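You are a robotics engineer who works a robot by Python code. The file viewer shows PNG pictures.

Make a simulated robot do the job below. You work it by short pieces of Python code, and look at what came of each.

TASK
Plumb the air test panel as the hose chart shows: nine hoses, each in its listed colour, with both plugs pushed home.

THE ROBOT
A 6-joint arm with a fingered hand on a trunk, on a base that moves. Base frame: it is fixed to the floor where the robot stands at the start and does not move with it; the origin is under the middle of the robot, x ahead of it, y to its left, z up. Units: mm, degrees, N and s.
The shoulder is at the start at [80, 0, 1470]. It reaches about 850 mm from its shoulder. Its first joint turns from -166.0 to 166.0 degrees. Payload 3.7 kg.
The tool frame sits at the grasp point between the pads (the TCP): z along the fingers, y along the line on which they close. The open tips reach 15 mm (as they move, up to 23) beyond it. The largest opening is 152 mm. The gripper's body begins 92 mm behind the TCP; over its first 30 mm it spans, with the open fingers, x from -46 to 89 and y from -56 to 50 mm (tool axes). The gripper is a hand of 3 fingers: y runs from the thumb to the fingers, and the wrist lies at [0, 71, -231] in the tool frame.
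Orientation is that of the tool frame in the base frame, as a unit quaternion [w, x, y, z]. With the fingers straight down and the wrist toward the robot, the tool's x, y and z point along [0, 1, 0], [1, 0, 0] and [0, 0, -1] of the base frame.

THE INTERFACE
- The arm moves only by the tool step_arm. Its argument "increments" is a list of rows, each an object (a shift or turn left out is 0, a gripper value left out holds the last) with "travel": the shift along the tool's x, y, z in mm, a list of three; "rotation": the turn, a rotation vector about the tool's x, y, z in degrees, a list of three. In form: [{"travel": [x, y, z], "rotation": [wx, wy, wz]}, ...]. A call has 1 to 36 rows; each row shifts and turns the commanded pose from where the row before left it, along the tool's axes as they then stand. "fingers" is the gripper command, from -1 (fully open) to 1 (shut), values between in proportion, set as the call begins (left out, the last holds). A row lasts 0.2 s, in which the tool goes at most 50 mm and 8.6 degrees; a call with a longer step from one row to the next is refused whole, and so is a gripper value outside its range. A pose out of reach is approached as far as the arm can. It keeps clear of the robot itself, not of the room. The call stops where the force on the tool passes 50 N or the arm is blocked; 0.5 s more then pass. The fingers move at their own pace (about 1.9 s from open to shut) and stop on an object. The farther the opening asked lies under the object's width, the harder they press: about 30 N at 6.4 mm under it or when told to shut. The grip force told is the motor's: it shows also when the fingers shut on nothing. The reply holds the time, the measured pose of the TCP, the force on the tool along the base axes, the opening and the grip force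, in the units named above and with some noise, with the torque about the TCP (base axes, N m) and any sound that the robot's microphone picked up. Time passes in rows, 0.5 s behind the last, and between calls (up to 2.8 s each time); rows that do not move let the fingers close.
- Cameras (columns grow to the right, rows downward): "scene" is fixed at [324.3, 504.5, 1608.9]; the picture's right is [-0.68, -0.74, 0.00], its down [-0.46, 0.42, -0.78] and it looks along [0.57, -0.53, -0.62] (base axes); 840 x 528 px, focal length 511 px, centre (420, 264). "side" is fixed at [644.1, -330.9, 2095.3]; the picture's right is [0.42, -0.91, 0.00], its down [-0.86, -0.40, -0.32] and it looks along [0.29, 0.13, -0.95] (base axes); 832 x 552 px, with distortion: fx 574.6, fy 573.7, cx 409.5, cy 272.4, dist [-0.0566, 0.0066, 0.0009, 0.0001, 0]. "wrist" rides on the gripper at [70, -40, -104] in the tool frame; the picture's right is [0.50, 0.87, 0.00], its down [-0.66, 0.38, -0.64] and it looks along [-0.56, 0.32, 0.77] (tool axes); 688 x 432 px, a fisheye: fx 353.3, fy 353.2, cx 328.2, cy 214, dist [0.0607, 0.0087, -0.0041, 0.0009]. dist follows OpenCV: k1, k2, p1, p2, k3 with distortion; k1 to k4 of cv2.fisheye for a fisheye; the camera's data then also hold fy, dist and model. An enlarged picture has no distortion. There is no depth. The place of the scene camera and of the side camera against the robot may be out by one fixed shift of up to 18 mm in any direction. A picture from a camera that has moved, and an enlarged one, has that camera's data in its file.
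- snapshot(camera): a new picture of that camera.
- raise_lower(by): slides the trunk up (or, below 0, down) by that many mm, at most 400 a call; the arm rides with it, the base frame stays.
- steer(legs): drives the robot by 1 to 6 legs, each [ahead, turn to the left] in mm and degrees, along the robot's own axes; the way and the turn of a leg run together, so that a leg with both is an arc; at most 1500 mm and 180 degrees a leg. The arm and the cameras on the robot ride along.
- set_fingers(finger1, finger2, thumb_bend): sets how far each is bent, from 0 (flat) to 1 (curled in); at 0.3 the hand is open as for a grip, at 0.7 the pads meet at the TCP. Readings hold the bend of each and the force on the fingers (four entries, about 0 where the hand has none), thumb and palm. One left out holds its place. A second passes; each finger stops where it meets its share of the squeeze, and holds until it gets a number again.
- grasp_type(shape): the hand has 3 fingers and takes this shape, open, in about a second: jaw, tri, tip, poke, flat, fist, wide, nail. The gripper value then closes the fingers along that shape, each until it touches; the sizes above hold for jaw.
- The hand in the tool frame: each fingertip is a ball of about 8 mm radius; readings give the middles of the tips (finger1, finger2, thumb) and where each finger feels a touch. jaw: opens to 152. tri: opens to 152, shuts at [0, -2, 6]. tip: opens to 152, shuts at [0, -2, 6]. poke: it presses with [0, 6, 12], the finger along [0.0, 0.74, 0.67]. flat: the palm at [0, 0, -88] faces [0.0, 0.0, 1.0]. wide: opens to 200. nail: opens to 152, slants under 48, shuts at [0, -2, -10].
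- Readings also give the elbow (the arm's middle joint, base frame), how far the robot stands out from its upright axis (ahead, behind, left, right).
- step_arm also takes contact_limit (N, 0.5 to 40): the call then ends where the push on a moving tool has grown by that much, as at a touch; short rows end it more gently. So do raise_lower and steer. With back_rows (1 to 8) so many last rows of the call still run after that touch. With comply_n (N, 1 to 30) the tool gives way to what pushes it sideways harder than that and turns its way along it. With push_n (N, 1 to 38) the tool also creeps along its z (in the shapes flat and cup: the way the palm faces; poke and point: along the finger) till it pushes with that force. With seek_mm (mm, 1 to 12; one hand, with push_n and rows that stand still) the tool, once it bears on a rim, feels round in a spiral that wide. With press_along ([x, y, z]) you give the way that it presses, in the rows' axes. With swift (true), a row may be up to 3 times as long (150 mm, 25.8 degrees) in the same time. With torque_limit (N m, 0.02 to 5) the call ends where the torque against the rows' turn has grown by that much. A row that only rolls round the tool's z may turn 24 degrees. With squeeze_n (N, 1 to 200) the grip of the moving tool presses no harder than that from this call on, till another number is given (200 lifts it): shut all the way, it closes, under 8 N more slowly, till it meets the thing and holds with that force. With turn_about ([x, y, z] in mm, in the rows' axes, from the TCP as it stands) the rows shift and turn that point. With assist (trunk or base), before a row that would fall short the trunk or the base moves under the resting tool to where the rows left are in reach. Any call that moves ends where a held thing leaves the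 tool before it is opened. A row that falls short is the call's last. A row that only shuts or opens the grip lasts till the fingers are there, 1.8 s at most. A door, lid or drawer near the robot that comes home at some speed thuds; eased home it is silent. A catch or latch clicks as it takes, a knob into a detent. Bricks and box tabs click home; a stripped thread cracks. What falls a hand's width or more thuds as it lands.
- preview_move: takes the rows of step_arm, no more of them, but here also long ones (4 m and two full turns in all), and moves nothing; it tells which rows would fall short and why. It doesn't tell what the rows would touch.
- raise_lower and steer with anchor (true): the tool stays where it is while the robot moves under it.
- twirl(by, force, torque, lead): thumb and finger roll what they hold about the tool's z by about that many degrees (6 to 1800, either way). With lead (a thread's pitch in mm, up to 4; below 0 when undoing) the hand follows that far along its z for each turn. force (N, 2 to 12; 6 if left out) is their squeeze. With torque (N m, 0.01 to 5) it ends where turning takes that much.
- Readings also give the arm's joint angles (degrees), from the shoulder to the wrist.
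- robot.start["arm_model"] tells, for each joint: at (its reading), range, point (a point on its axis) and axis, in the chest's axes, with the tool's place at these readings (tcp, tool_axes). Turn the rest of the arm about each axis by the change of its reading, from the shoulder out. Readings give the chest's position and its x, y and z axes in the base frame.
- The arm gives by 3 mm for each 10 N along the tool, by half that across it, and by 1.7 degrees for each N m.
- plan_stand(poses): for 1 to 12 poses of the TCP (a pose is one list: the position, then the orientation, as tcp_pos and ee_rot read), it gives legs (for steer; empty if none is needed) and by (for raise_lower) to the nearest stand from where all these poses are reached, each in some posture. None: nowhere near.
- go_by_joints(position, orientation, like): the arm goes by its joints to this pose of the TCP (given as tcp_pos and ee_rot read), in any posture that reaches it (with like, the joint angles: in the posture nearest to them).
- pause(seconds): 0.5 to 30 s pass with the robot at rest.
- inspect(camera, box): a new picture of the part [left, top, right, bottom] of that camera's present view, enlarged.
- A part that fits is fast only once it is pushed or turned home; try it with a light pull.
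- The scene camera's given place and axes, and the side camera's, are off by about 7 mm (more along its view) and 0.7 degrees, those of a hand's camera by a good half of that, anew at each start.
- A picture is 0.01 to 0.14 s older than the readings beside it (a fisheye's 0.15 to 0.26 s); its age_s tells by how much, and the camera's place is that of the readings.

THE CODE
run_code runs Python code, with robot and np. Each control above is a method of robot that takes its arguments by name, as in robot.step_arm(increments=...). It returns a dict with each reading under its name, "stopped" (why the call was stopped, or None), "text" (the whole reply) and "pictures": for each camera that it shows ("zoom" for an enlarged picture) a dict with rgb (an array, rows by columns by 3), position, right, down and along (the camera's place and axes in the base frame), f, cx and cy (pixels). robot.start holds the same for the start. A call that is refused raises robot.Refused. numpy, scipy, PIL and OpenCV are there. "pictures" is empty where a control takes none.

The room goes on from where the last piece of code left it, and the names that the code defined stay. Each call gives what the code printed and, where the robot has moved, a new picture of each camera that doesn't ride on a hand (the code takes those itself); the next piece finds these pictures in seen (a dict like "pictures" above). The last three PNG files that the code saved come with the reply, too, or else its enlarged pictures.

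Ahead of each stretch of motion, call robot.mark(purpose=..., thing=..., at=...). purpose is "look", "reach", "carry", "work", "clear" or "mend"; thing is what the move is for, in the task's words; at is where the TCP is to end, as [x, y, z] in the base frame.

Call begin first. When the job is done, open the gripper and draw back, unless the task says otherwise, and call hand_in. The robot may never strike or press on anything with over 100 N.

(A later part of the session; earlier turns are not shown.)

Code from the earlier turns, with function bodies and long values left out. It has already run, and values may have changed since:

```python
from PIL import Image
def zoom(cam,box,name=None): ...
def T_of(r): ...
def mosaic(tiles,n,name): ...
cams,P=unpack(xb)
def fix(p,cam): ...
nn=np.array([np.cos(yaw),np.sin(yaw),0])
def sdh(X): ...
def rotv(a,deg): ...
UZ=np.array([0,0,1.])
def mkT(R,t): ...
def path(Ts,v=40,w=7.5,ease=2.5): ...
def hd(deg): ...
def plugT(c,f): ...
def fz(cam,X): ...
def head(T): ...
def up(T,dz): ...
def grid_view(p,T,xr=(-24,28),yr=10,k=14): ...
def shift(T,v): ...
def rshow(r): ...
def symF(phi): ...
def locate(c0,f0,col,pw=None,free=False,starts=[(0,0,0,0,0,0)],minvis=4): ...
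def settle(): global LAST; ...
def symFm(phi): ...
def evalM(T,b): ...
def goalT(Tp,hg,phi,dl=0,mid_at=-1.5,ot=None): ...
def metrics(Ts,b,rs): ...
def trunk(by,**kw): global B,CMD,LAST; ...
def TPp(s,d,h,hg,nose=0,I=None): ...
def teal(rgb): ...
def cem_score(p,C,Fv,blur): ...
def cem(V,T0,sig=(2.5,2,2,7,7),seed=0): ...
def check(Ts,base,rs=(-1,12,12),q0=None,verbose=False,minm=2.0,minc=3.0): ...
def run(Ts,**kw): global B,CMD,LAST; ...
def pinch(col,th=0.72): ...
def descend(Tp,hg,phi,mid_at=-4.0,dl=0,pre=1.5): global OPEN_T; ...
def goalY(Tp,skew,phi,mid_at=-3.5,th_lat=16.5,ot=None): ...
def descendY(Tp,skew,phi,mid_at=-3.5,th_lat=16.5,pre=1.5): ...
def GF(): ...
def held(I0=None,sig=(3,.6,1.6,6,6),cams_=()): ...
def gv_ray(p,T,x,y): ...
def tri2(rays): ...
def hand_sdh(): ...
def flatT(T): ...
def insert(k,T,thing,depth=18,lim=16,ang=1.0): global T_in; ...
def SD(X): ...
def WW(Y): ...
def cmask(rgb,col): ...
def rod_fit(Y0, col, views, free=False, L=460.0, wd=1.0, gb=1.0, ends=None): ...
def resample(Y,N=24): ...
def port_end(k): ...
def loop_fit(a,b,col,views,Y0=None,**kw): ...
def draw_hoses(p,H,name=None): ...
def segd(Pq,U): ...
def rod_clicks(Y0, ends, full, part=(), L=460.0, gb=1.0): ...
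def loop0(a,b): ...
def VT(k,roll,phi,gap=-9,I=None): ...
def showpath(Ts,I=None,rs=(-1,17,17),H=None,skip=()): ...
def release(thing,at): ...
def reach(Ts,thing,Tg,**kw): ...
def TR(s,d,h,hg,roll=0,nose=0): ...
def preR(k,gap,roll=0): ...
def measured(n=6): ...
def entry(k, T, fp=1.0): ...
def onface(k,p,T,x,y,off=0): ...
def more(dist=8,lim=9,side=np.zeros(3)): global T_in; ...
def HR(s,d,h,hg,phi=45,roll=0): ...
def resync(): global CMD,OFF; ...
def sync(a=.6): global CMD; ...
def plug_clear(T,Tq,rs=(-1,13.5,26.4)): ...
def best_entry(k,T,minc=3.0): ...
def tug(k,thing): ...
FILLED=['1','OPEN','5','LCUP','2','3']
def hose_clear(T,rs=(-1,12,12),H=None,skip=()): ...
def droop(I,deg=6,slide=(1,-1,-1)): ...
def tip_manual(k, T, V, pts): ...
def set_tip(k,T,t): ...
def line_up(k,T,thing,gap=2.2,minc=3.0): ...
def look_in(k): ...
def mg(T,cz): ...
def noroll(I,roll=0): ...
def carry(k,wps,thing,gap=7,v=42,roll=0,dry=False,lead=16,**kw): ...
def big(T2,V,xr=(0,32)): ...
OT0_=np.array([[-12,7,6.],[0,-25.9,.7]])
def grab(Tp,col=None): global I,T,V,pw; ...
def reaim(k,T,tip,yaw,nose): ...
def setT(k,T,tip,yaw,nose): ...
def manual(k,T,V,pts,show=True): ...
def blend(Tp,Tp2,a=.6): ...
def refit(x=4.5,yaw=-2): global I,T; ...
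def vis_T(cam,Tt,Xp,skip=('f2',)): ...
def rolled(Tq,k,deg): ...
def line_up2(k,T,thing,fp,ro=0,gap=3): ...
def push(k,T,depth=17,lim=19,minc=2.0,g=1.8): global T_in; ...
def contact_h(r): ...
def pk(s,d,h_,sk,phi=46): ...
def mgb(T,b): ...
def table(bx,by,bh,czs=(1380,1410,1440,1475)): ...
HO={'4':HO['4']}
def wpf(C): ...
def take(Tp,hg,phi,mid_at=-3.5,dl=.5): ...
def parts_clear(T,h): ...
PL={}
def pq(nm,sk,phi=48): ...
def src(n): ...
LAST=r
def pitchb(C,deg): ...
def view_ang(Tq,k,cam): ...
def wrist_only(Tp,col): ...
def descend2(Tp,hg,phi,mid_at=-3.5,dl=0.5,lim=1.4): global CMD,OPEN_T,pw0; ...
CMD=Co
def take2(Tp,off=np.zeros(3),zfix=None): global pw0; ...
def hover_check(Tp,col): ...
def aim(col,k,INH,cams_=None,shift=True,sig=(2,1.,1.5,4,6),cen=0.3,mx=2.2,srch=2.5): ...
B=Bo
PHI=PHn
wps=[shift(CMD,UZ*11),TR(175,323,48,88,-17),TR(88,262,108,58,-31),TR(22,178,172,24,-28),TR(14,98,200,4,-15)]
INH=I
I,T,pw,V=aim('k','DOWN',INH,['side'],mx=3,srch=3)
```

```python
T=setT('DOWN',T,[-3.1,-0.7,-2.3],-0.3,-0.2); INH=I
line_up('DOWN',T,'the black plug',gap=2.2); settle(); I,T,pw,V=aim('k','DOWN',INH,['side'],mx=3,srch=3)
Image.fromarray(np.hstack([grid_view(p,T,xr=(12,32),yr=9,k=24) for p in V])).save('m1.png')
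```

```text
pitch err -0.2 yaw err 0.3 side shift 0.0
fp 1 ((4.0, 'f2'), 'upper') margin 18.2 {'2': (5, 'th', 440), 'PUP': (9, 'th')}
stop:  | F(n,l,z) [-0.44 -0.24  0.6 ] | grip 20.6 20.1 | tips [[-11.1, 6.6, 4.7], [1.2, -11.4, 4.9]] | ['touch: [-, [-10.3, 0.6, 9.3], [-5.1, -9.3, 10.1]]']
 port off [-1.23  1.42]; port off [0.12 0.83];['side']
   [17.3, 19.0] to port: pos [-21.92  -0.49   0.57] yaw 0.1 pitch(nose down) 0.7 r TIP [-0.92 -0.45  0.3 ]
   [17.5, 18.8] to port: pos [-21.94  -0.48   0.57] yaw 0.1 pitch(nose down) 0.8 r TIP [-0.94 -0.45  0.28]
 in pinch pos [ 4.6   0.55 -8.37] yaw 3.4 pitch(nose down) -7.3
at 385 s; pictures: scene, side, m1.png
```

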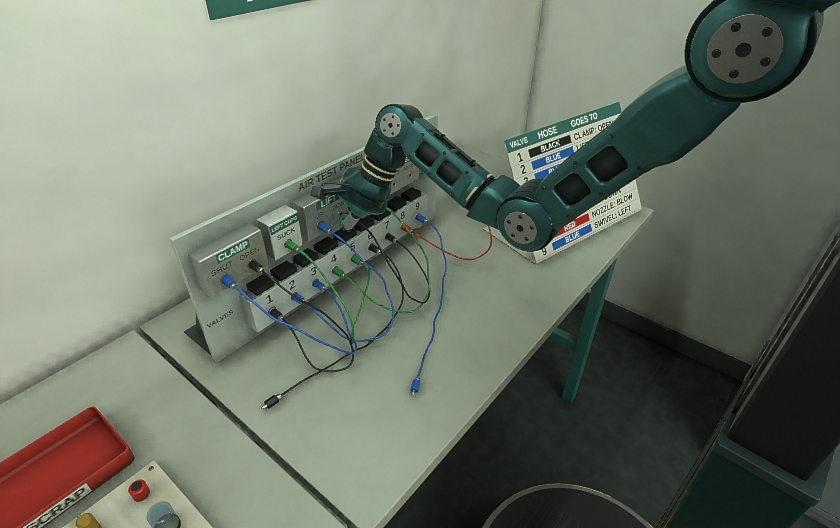

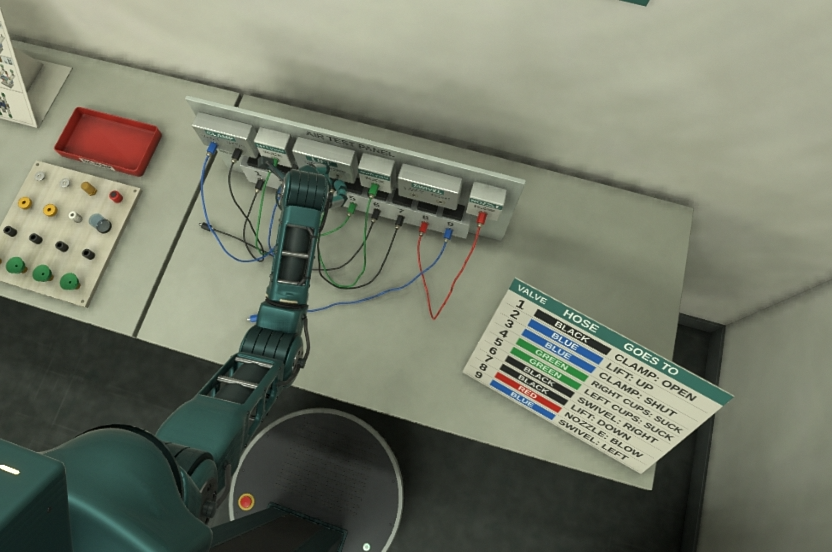

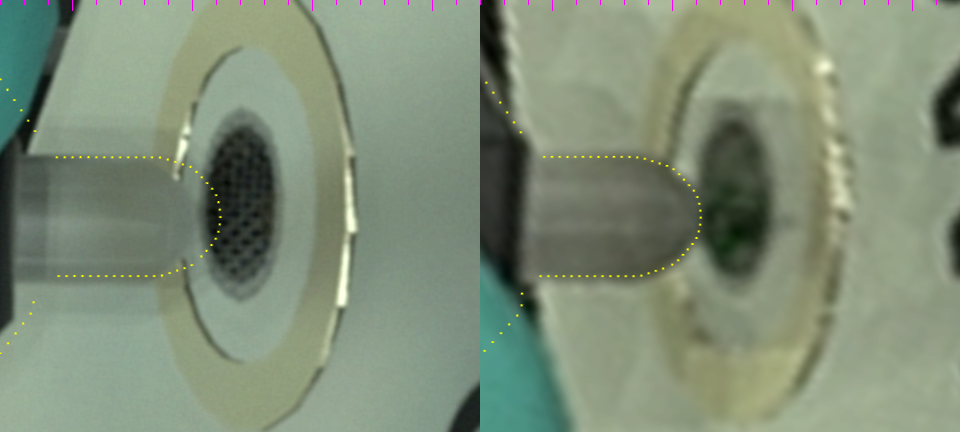

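```python
T=setT('DOWN',T,[-1.7,-0.8,0.0],0,-0.5); ok=push('DOWN',T,depth=17,lim=19,minc=3.0,g=1.5); print(ok); look_in('DOWN')
```

```text
pitch err -0.5 yaw err 0.1 side shift 0.2
fp 0 ((2.9, 'f2'), 'upper') margin 18.2 {'2': (4, 'th', 440), 'PUP': (8, 'th')}
stop:  | F(n,l,z) [-9.27  1.61  1.3 ] | grip 19.9 19.9 | tips [[-11.1, 6.6, 4.7], [1.2, -11.4, 4.9]] | ['touch: [-, [-9.9, 1.3, 8.7], [-3.1, -8.2, 10.8]]', 'heard: snap']
f1 force 0.0 tip depth by TCP 7.3
True
at 388 s; pictures: scene, side, m1.png
```

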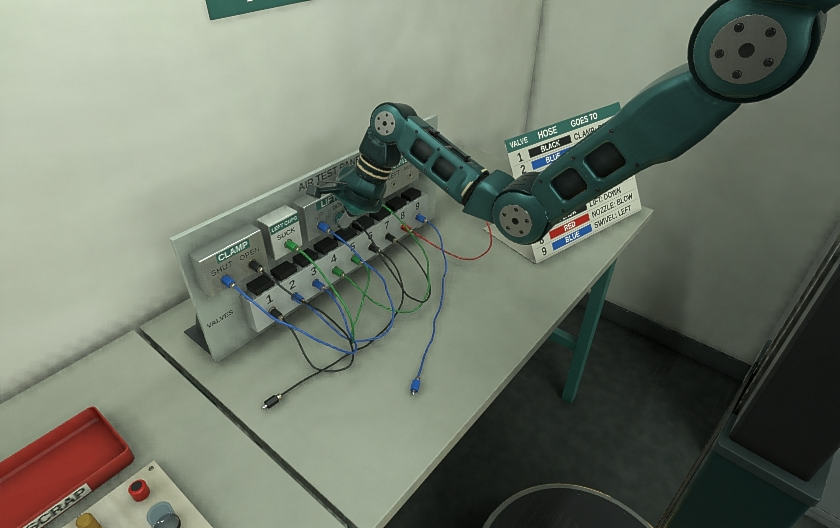

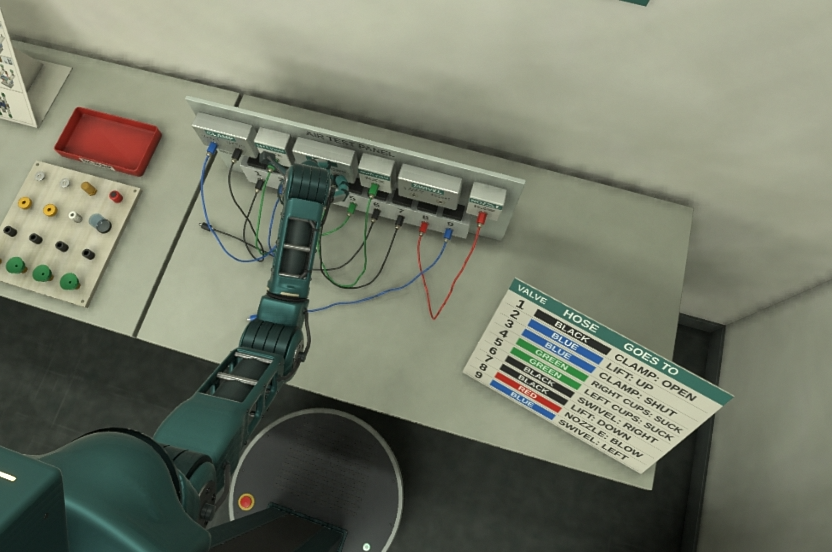

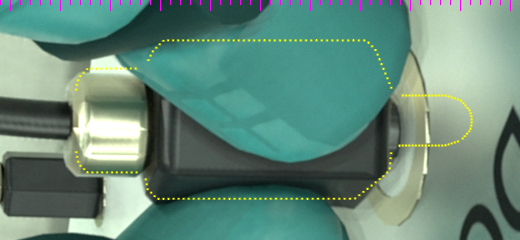

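```python
settle(); rshow(LAST)
def look2(k,cam='side'):
    look_in(k); a=np.array(Image.open('m1.png')); p=fz(cam,P[k]); b=grid_view(p,plugT(P[k]-12*nn,nn),xr=(-26,26),yr=12,k=10); Image.fromarray(np.hstack([a,b])).save('m1.png')
look2('DOWN')
```

```text
stop:  | F(n,l,z) [-8.32  0.47 -0.1 ] | grip 19.9 20.0 | tips [[-11.1, 6.6, 4.7], [1.2, -11.4, 4.9]] | ['mean force: [-8.5, -0.75, 0.78]', 'touch: [-, [-9.9, 0.9, 8.7], [-5.4, -9.4, 10.5]]']
at 389 s; pictures: scene, side, m1.png
```

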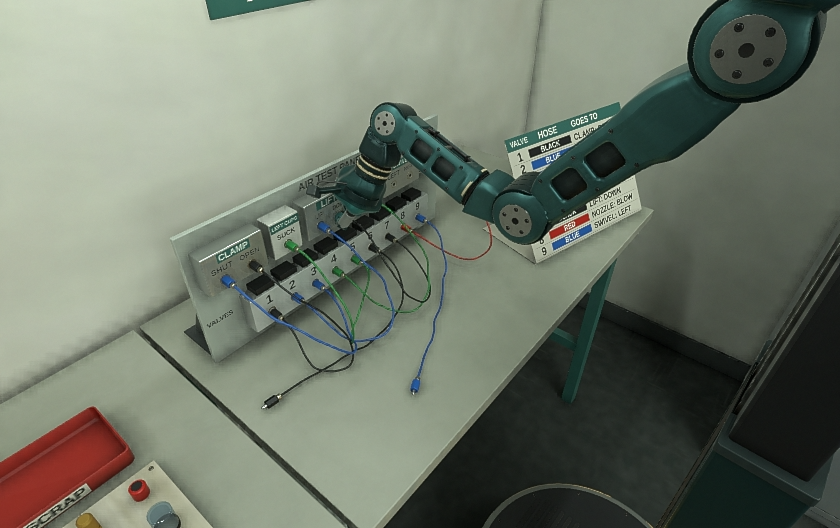

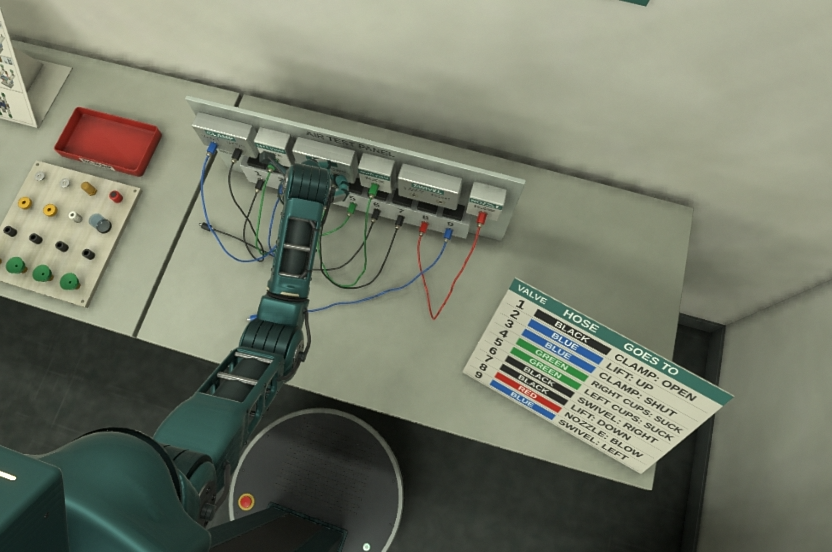

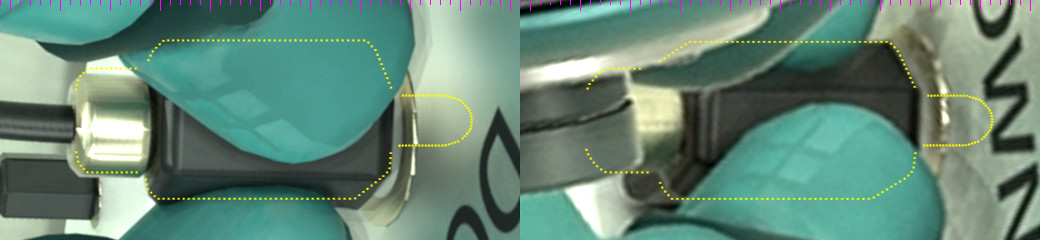

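```python
ok=tug('DOWN','the black plug'); rshow(LAST); look2('DOWN'); FILLED.append('DOWN')
Tb_,ov2=locate(PL['b1L'][:3,3],PL['b1L'][:3,0],'b'); PL['b1L']=flatT(Tb_); mosaic(ov2,2,'m2')
HO['7']=loop0('7','DOWN')[0]
C0=T_of(LAST); Tq=C0@symF(PHI); u=Tq[:3,2]; print(sdh(Tq[:3,3]),head(Tq))
Tp=PL['b1L']; hg=head(Tp)-27; PHn=51
Tg=goalT(Tp,hg,PHn,dl=0.7,mid_at=-5,ot=OT0_)
wp=[C0,shift(C0,u*13-nn*8),HR(18,100,218,5,50,-17),HR(32,195,178,28,51,-30),HR(82,262,105,62,52,-30),HR(128,285,52,84,51,-14),up(Tg,14)]
Ts=path(wp); showpath(Ts); check(Ts,B,(-1,17,17))
```

```text
pull 3.7 N, moved 2.1 []
holds True
stop:  | F(n,l,z) [ 3.97 -0.46 -1.1 ] | grip 20.9 21.3 | tips [[-11.1, 6.6, 4.7], [1.2, -11.4, 4.9]] | ['mean force: [3.62, 0.59, -1.16]', 'touch: [-, [-10.3, 0.9, 9.9], [-4.7, -8.7, 10.5]]']
plug at [141.08 294.91   6.87] heading 115.7 roll,pitch [-3.22  4.17] ['scene'] [101] [0.13]
[ 23.89  12.95 206.9 ] -0.619739518065169
[ 25.  15. 214.] -1 m 18 ((7.2, 'f2'), 'upper') {'2': (9, 'th', 446), '7': (14, 'f2', 460), 'PUP': (8, 'th'), 'PDOWN': (3, 'f2')}
[ 25.  36. 219.] 0 m 15 ((27.4, 'f2'), 'upper') {'7': (14, 'f2', 453), 'PDOWN': (10, 'f2')}
[ 19.  74. 219.] 3 m 15 ((64.9, 'f2'), 'upper') {}
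[ 20. 112. 217.] 7 m 15 ((102.3, 'f2'), 'upper') {}
[ 24. 142. 207.] 14 m 15 ((130.7, 'f2'), 'upper') {}
[ 27. 166. 196.] 20 m 15 ((153.2, 'f2'), 'upper') {}
[ 31. 188. 182.] 27 m 14 ((156.4, 'th'), 'table') {}
[ 36. 208. 168.] 34 m 10 ((140.1, 'th'), 'table') {}
[ 45. 224. 154.] 41 m 7 ((124.4, 'th'), 'table') {}
[ 56. 238. 139.] 48 m 6 ((109.1, 'th'), 'table') {}
[ 68. 250. 123.] 56 m 6 ((93.9, 'th'), 'table') {}
[ 81. 261. 106.] 63 m 7 ((78.6, 'th'), 'table') {}
[ 94. 270.  91.] 70 m 10 ((65.9, 'th'), 'table') {}
[108. 277.  77.] 76 m 13 ((56.1, 'th'), 'table') {}
[120. 282.  64.] 81 m 9 ((45.3, 'th'), 'table') {}
[130. 285.  49.] 85 m 7 ((34.0, 'th'), 'table') {}
[136. 287.  35.] 87 m 4 ((24.6, 'th'), 'table') {}
[138. 288.  28.] 88 m 4 ((19.0, 'f2'), 'table') {}
[139. 288.  26.] 89 m 4 ((16.2, 'f2'), 'table') {}
OK rows 19 margin (4.2, 18, [-4.0, 14.0, 64.0, 27.0, -111.0, -40.0]) jump 12.5 {'upper': (7.2, 'f2', 0), 'table': (16.2, 'f2', 18)}
at 390 s; pictures: scene, side, m1.png, m2.png
```

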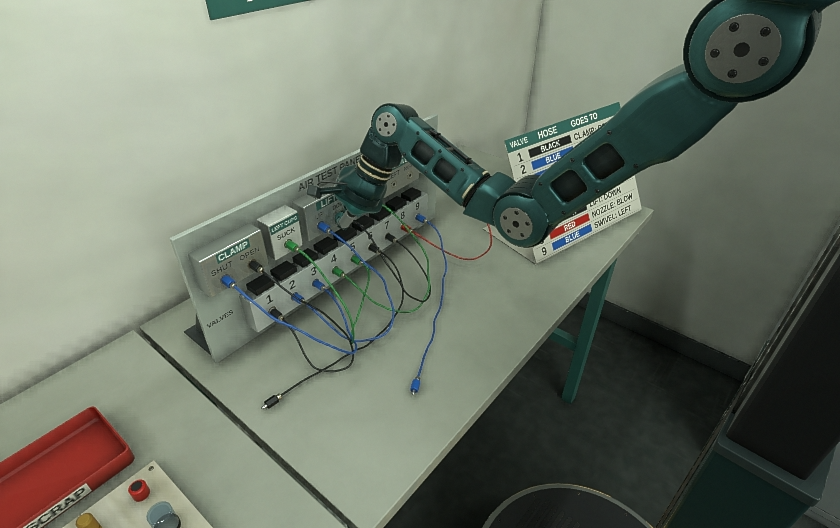

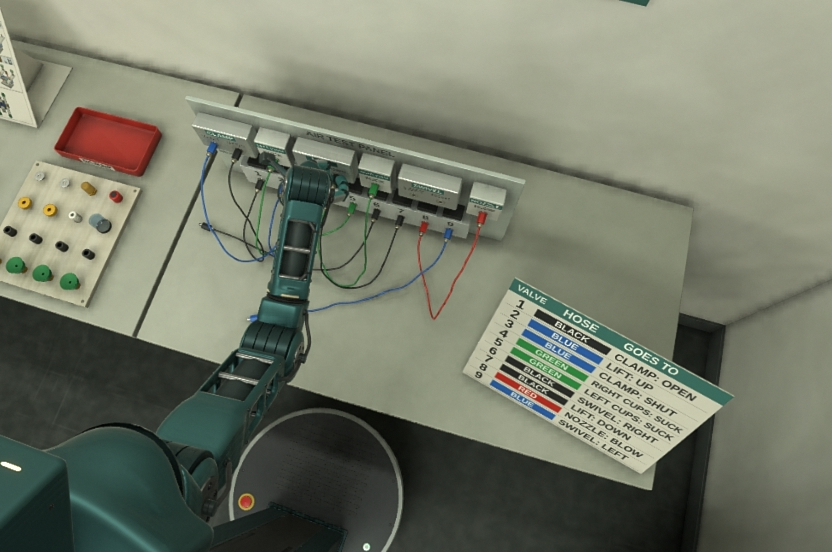

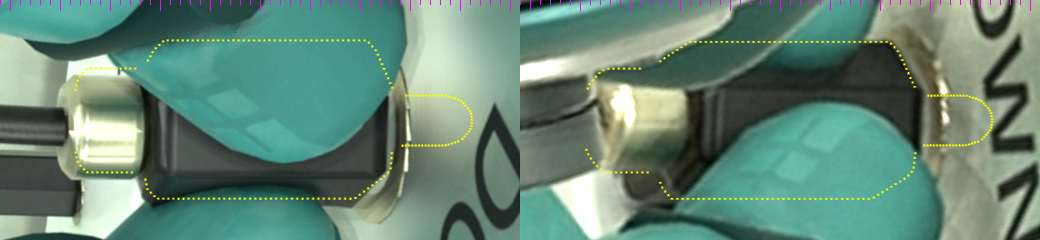

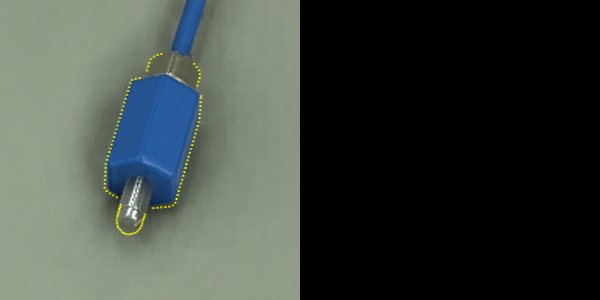

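```python
hg=head(Tp)-26; PHn=50
Tg=goalT(Tp,hg,PHn,dl=0.7,mid_at=-5,ot=OT0_); wp[-1]=up(Tg,13)
release('the black plug in DOWN',wp[2]); sync(); print(LAST['bend'])
wp[0]=CMD; wp[1]=shift(CMD,u*13-nn*8); Ts=path(wp); PHI=PHn
reach(Ts+Ts[-1:],'blue hose from valve 9, free plug',Tg); print(LAST['bend']); resync()
Tw,o=hover_check(Tp,'b')
```

```text
stop:  | F(n,l,z) [-0.15 -1.09  1.1 ] | grip 1.1 0.1 | tips [[-12.1, 6.7, 6.7], [-0.4, -25.6, 1.3]] | ['mean force: [0.84, -0.29, -0.14]', 'touch: [-, [-10.3, 1.3, 10.2], -]']
sync [ 1.  -0.9 -1.9] [-0.1  0.1  0.3] F [ 0.  -1.1  1.1]
[1.0, 0.66, 0.58]
OK rows 20 margin (3.9, 18, [-5.0, 14.0, 63.0, 26.0, -111.0, -40.0]) jump 12.4 {'upper': (10.4, 'f2', 0), 'table': (15.1, 'f2', 18)}
stop:  | F(n,l,z) [-0.64  0.49 -0.1 ] | grip 0.0 0.1 | tips [[-12.7, 5.9, 6.0], [-0.4, -25.6, 1.3]] | []
[1.0, 0.67, 0.58]
offset [0.6 0.5 0.7] [ 0.3  0.2 -0.3]
wrist only [139.66 294.36   6.91] 116.6 tool(cam)-tool(read) [-0.2  0.2  2. ] tool(cam)-CMD [ 0.3 -0.5  2.7]
read/fixed [[-9.2, -16.8, 17.3], [-0.5, 16.3, 16.4]] mid [-4.9 -0.2 16.9]
cam/wrist [[-8.0, -16.6, 19.3], [1.1, 16.3, 18.3]] mid [-3.5 -0.1 18.8]
cmd/fixed [[-9.4, -16.0, 16.6], [-0.9, 17.1, 15.7]] mid [-5.2  0.6 16.1]
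at 395 s; pictures: scene, side, m1.png
```

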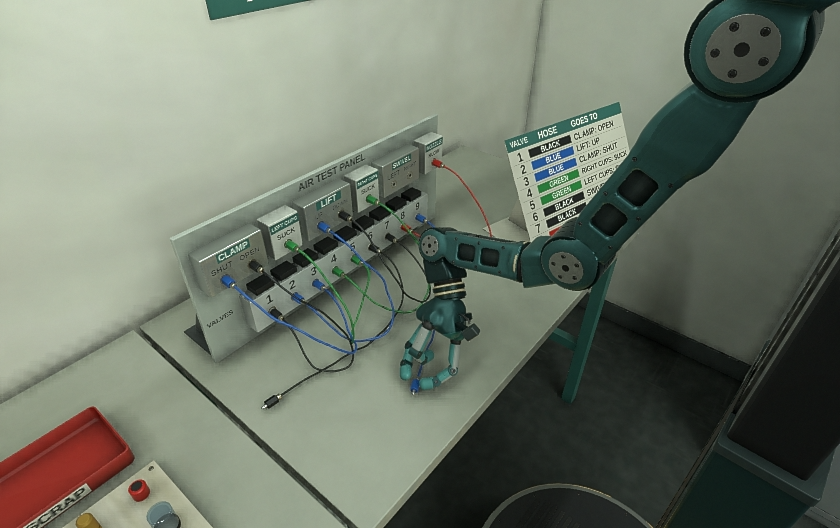

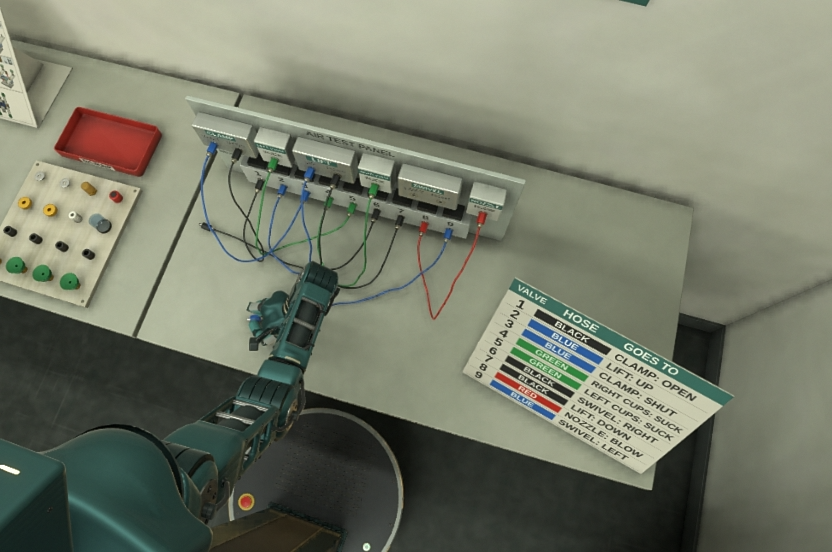

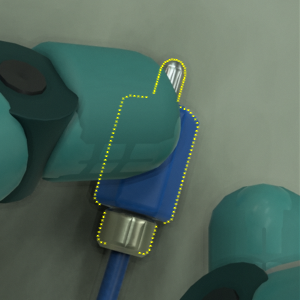

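```python
f_=hd(head(Tp)); take2(Tp,np.cross(UZ,f_)*0.8-f_*3.8)
```

```text
OK rows 7 margin (4.5, 0, [-5.0, 15.0, 62.0, 26.0, -111.0, -41.0]) jump 1.4 {'table': (2.2, 'th', 6)}
STOPPED stopped in row 9: the force on the tool changed by as much as was asked; the commanded pose now lies on the row's line, as far along as the tool got
stop: stopped in row 9: the force on the tool changed by as much a | F(n,l,z) [ 0.07 -0.21 -0.1 ] | grip 0.0 0.0 | tips [[-12.7, 5.9, 6.0], [-0.2, -25.3, -1.7]] | []
tips at plug [[-12.4, -14.7, 3.9], [-5.7, 19.1, 5.2]] [1.0, 0.67, 0.58] below goal -0.2
stop:  | F(n,l,z) [-0.64 -0.21  3.6 ] | grip 23.1 22.3 | tips [[-9.7, 6.7, 4.9], [-0.3, -11.5, 5.1]] | ['mean force: [-0.13, -0.4, 1.74]', 'touch: [-, [-9.9, 0.8, 9.2], [-4.4, -9.8, 8.1]]']
[1.0, 0.69, 0.68] [[-10.  -15.    8.7]
 [ -1.4   3.5   7.8]]
held [20.5] pos [ 4.87  2.08 -6.91] yaw 3.8 pitch(nose down) -4.8 roll 2.1 | tips [[-5.1, -11.7, 7.8], [-3.7, 8.7, 6.9]] | at [142.69 288.25   9.31] 94.9
at 398 s; pictures: scene, side, m1.png
```

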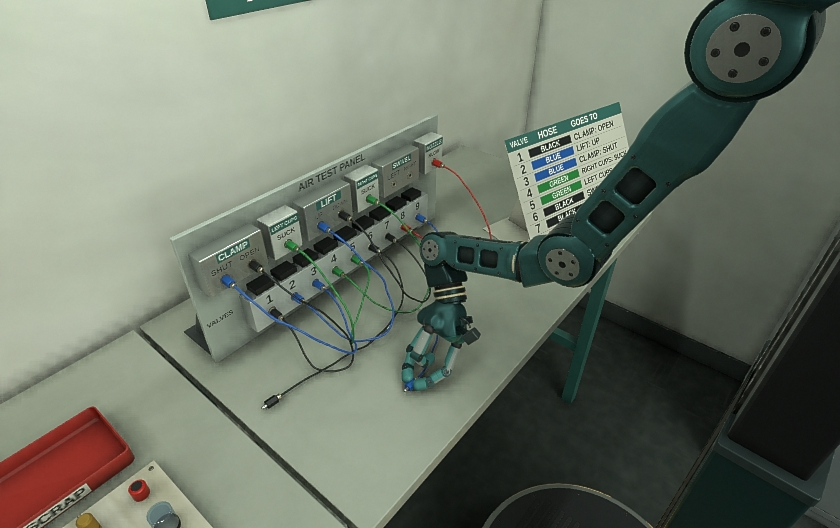

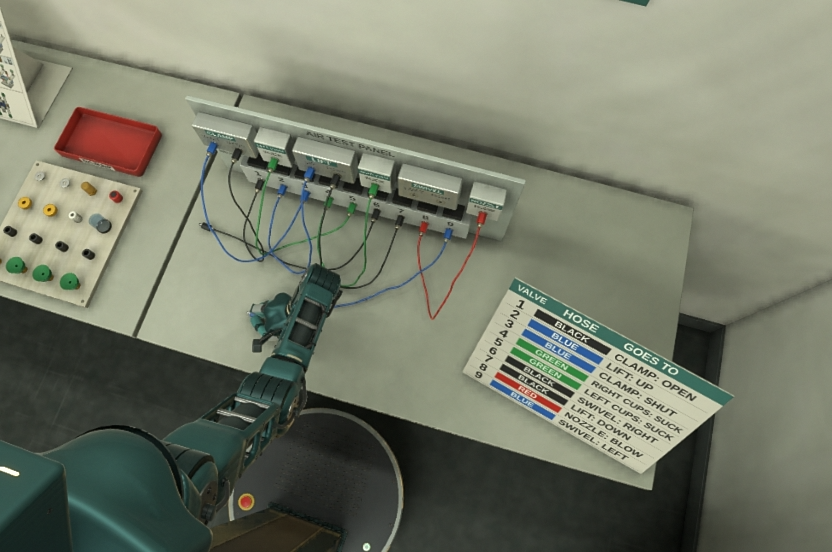

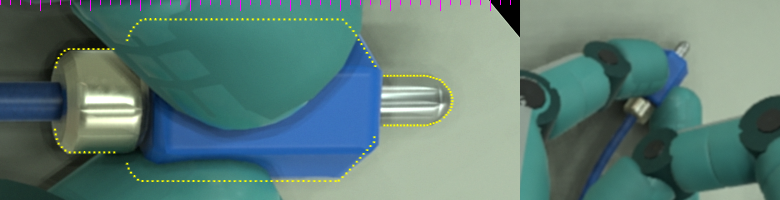

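```python
INH=GF()@mkT(rotv([0,0,1],1)@rotv([0,1,0],-9),[6.2,.6,-8.6])
wps=[shift(CMD,UZ*10),TR(112,280,42,85,-16),TR(35,242,102,58,-30),TR(-70,178,168,25,-33),TR(-136,100,200,5,-26)]
Ts=carry('LEFT',wps,'blue hose plug to SWIVEL LEFT',roll=-24,dry=True)
print(vis_T('side',preR('LEFT',3,-24),P['LEFT']-3*nn))
```

```text
OK rows 19 margin (2.7, 1, [-4.0, 11.0, 71.0, 25.0, -112.0, -38.0]) jump 11.5 {'upper': (24.0, 'f1', 18), 'table': (12.1, 'f2', 0)}
[143. 288.  13.] 92 m 4 ((12.1, 'f2'), 'table') {}
[138. 286.  25.] 91 m 2 ((25.2, 'f2'), 'table') {}
[127. 284.  32.] 89 m 3 ((30.9, 'th'), 'table') {}
[115. 281.  40.] 86 m 5 ((36.3, 'th'), 'table') {}
[ 99. 275.  53.] 81 m 7 ((47.6, 'th'), 'table') {}
[ 81. 267.  67.] 75 m 9 ((59.5, 'th'), 'table') {}
[ 64. 258.  81.] 68 m 11 ((71.2, 'th'), 'table') {}
[ 45. 247.  95.] 61 m 10 ((82.9, 'th'), 'table') {}
[ 23. 236. 110.] 54 m 9 ((95.6, 'th'), 'table') {}
[  1. 224. 125.] 47 m 9 ((108.6, 'th'), 'table') {}
[-22. 211. 139.] 40 m 11 ((121.9, 'th'), 'table') {}
[-45. 197. 154.] 33 m 12 ((135.6, 'th'), 'table') {}
[-68. 179. 167.] 25 m 9 ((150.3, 'th'), 'table') {}
[-93. 159. 180.] 19 m 6 ((153.9, 'f2'), 'upper') {}
[-118.  135.  192.] 12 m 5 ((130.5, 'f2'), 'upper') {}
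[-136.  101.  200.] 5 m 6 ((97.5, 'f2'), 'upper') {}
[-138.   61.  200.] 1 m 10 ((56.6, 'f1'), 'upper') {}
[-138.   36.  200.] 0 m 13 ((32.1, 'f1'), 'upper') {}
[-138.   28.  200.] 0 m 14 ((24.0, 'f1'), 'upper') {'4': (13, 'th', 420)}
[-138.   12.  200.] 0 m 16 ((8.5, 'f1'), 'upper') {'4': (8, 'th', 426)}
(22.1, 'f1')
at 398 s; pictures: none.png
```

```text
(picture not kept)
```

```python
wps=[TR(141,287,21,91,-3),TR(112,280,42,85,-18),TR(35,242,102,58,-30),TR(-70,176,168,25,-32),TR(-136,98,200,5,-26)]
carry('LEFT',wps,'blue hose plug to SWIVEL LEFT',roll=-24); settle()
I,T,pw,V=aim('b','LEFT',INH,['side'],mx=3,srch=3)
```

```text
NOT OK rows 19 margin (1.7, 2, [-9.0, 8.0, 80.0, 21.0, -113.0, -30.0]) jump 12.8 {'upper': (24.0, 'f1', 18), 'table': (6.6, 'f2', 0)}
Traceback (most recent call last):
  File "code301", line 3, in <module>
    carry('LEFT',wps,'blue hose plug to SWIVEL LEFT',roll=-24); settle()
    ~~~~~^^^^^^^^^^^^^^^^^^^^^^^^^^^^^^^^^^^^^^^^^^^^^^^^^^^^^
  File "code166", line 22, in carry
    assert ok
           ^^
AssertionError
at 398 s; pictures: none, as the robot has not moved
```

```python
wps=[TR(141,287,22,91,-3,9),TR(112,280,44,85,-18,9),TR(35,242,104,58,-29,7),TR(-70,176,168,25,-32,4),TR(-136,98,200,5,-26,1)]
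carry('LEFT',wps,'blue hose plug to SWIVEL LEFT',roll=-24); settle()
I,T,pw,V=aim('b','LEFT',INH,['side'],mx=3,srch=3)
```

```text
OK rows 19 margin (4.0, 1, [-3.0, 9.0, 73.0, 27.0, -111.0, -39.0]) jump 10.4 {'upper': (24.0, 'f1', 18), 'table': (12.3, 'f2', 0)}
stop:  | F(n,l,z) [1.02 0.06 0.1 ] | grip 19.9 19.3 | tips [[-9.7, 6.7, 4.9], [-0.3, -11.5, 5.1]] | ['touch: [-, [-9.9, 1.3, 10.3], [-4.2, -9.7, 11.0]]']
 port off [ 0.35 -0.66]; port off [-0.08 -0.05];['side']
   [16.7, 19.8] to port: pos [-27.1    2.58   4.37] yaw -1.6 pitch(nose down) -1.2 r TIP [-6.12  2.    4.83]
   [16.7, 19.8] to port: pos [-27.12   2.57   4.42] yaw -1.5 pitch(nose down) -1.2 r TIP [-6.13  2.01  4.84]
 in pinch pos [ 5.24  0.71 -8.22] yaw -1.1 pitch(nose down) -9.4
at 403 s; pictures: scene, side, m1.png
```

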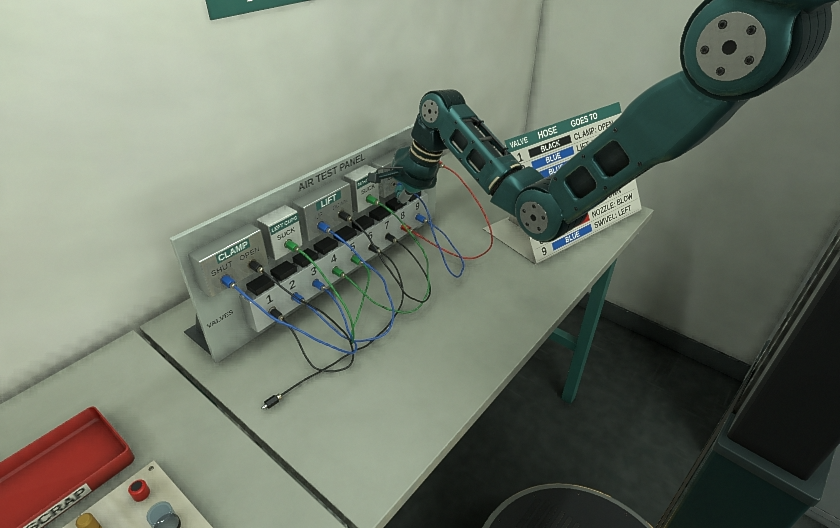

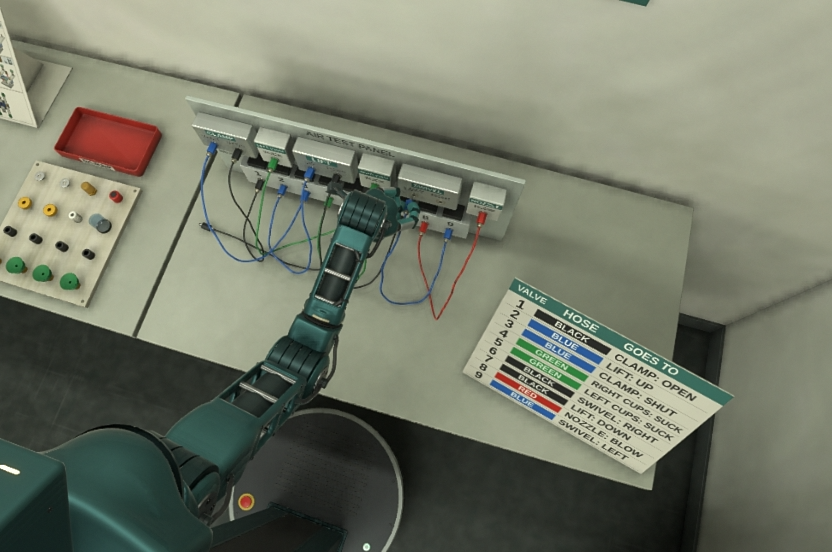

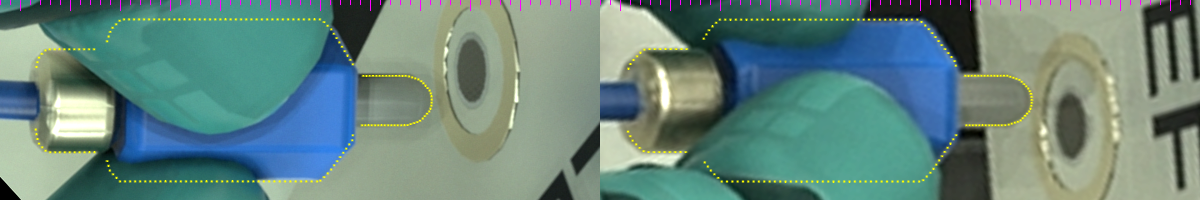

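```python
INH=I; line_up('LEFT',T,'the blue plug',gap=2.6); settle(); I,T,pw,V=aim('b','LEFT',INH,['side'],mx=3,srch=3)
Image.fromarray(np.hstack([grid_view(p,T,xr=(12,32),yr=9,k=24) for p in V])).save('m2.png')
```

```text
pitch err 0.4 yaw err 2.0 side shift 0.0
fp 1 ((6.4, 'f1'), 'upper') margin 13.8 {}
stop:  | F(n,l,z) [ 0.33 -0.55 -0.8 ] | grip 19.8 19.3 | tips [[-9.7, 6.7, 4.9], [-0.3, -11.5, 5.1]] | ['touch: [-, [-10.0, 1.2, 10.3], [-3.5, -10.4, 10.6]]']
 port off [1.02 0.24]; port off [-0.05 -0.04];['side']
   [17.0, 20.2] to port: pos [-23.63   0.15  -1.83] yaw 0.7 pitch(nose down) -0.1 r TIP [-2.63  0.42 -1.78]
   [17.0, 20.3] to port: pos [-23.6    0.14  -1.88] yaw 0.5 pitch(nose down) -0.2 r TIP [-2.6   0.32 -1.81]
 in pinch pos [ 5.48  1.5  -8.87] yaw -0.8 pitch(nose down) -9.8
at 405 s; pictures: scene, side, m1.png, m2.png
```

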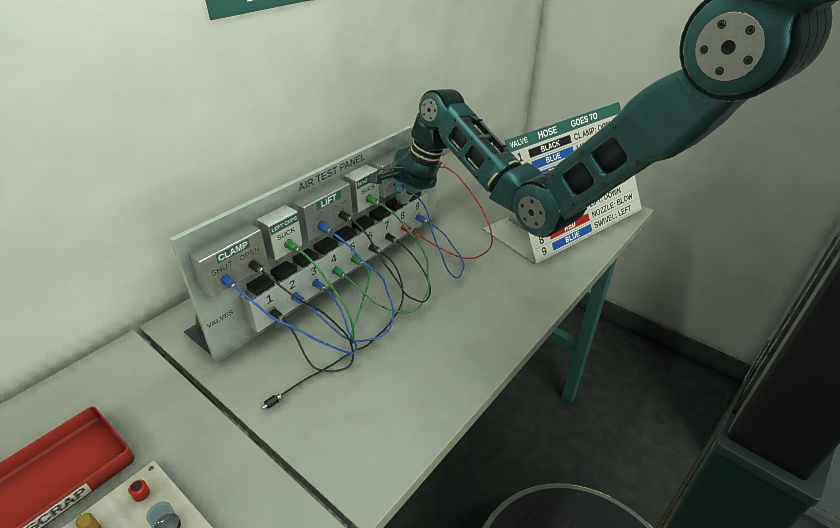

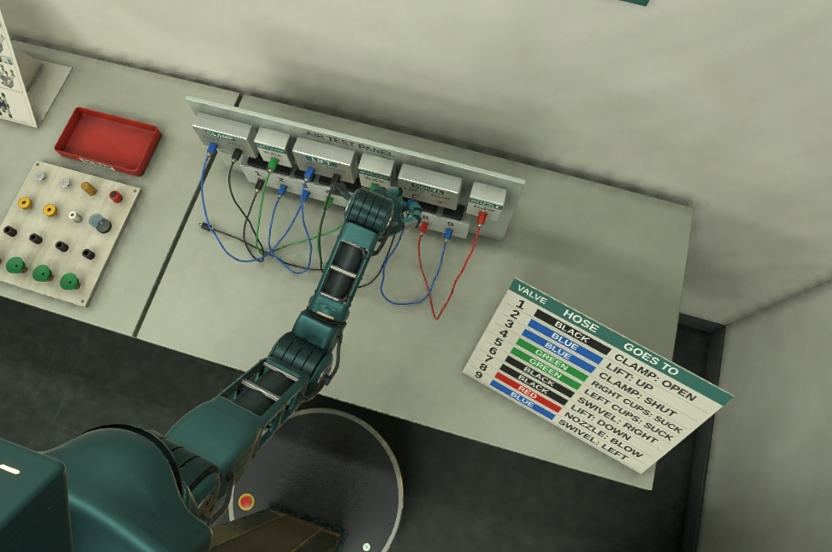

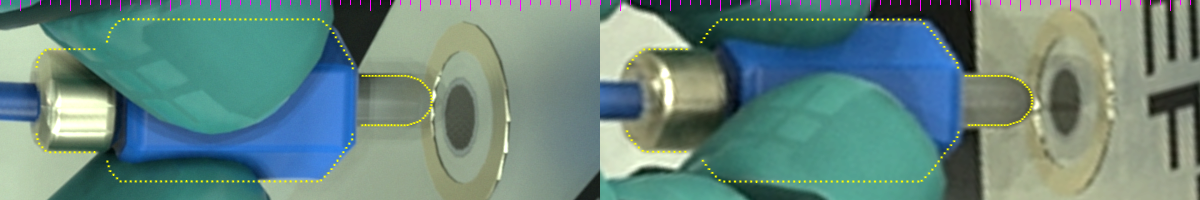

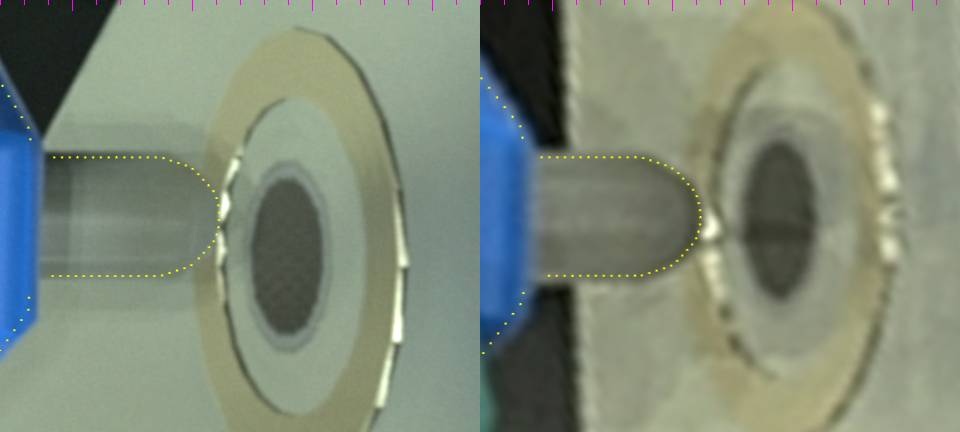

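```python
T=setT('LEFT',T,[-2.6,0.35,-1.55],0.4,0); ok=push('LEFT',T,depth=17,lim=19,minc=3.0); print(ok); settle(); look2('LEFT')
```

```text
pitch err 0.2 yaw err 0.4 side shift 0.0
fp 1 ((5.5, 'f1'), 'upper') margin 14.0 {'4': (9, 'th', 426)}
stop:  | F(n,l,z) [-11.39   0.9    0.1 ] | grip 19.3 19.6 | tips [[-9.7, 6.7, 4.9], [-0.3, -11.5, 5.1]] | ['touch: [-, [-10.2, 1.1, 8.4], [-4.1, -8.6, 9.1]]', 'heard: snap']
f1 force 0.1 tip depth by TCP 10.4
True
at 408 s; pictures: scene, side, m1.png
```

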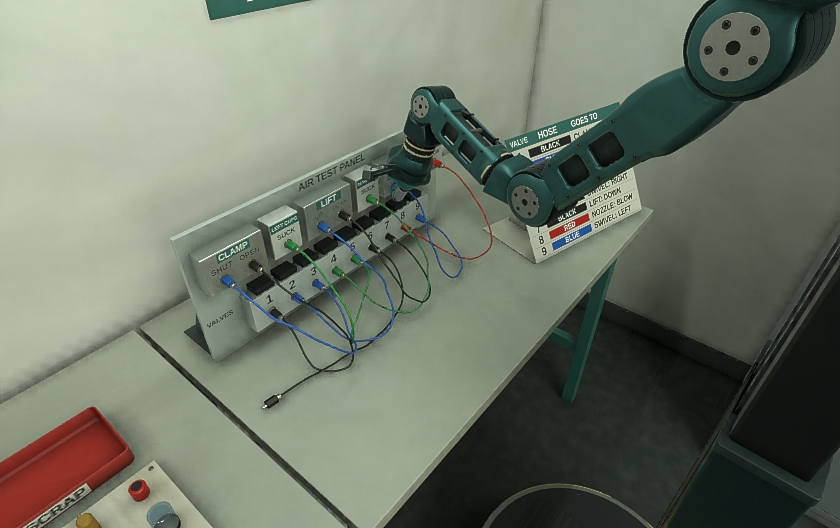

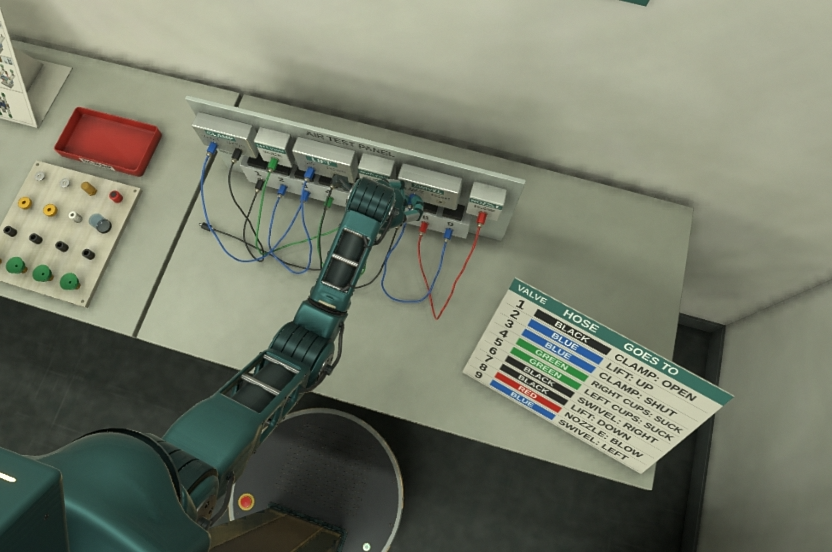

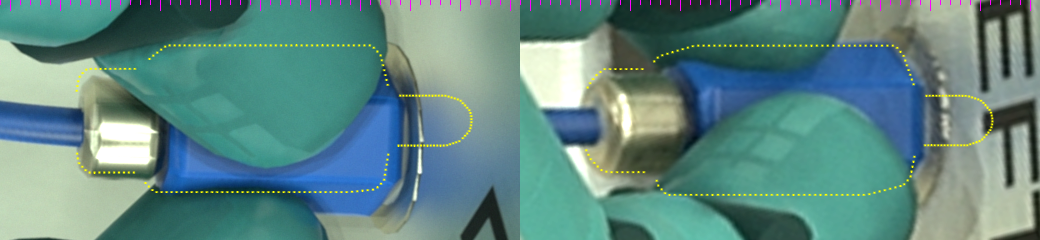

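```python
ok=tug('LEFT','the blue plug'); rshow(LAST); FILLED.append('LEFT')
Ta,ov=locate(PL['k2L'][:3,3],PL['k2L'][:3,0],'k'); PL['k2L']=flatT(Ta); mosaic(ov,2,'m2')
pa=fix(zoom('scene',[200,245,440,425]),'scene'); pb=fix(zoom('side',[160,130,370,300]),'side')
print(pa['rgb'].shape,pb['rgb'].shape)
Image.fromarray(pa['rgb']).save('s0.png'); Image.fromarray(pb['rgb']).save('s1.png')
```

```text
pull 4.5 N, moved -0.0 []
holds True
stop:  | F(n,l,z) [ 5.06  0.8  -0.4 ] | grip 20.3 20.9 | tips [[-9.7, 6.7, 4.9], [-0.3, -11.5, 5.1]] | ['mean force: [4.31, 1.7, 0.41]', 'touch: [-, [-10.8, 1.2, 9.7], [-4.5, -9.9, 11.6]]']
plug at [329.94 121.3    6.85] heading 85.5 roll,pitch [ 7.16 -0.32] ['side', 'scene'] [87, 119] [0.16, 0.08]
(528, 840, 3) (550, 832, 3)
at 409 s; pictures: scene, side, m2.png, s0.png, s1.png
```

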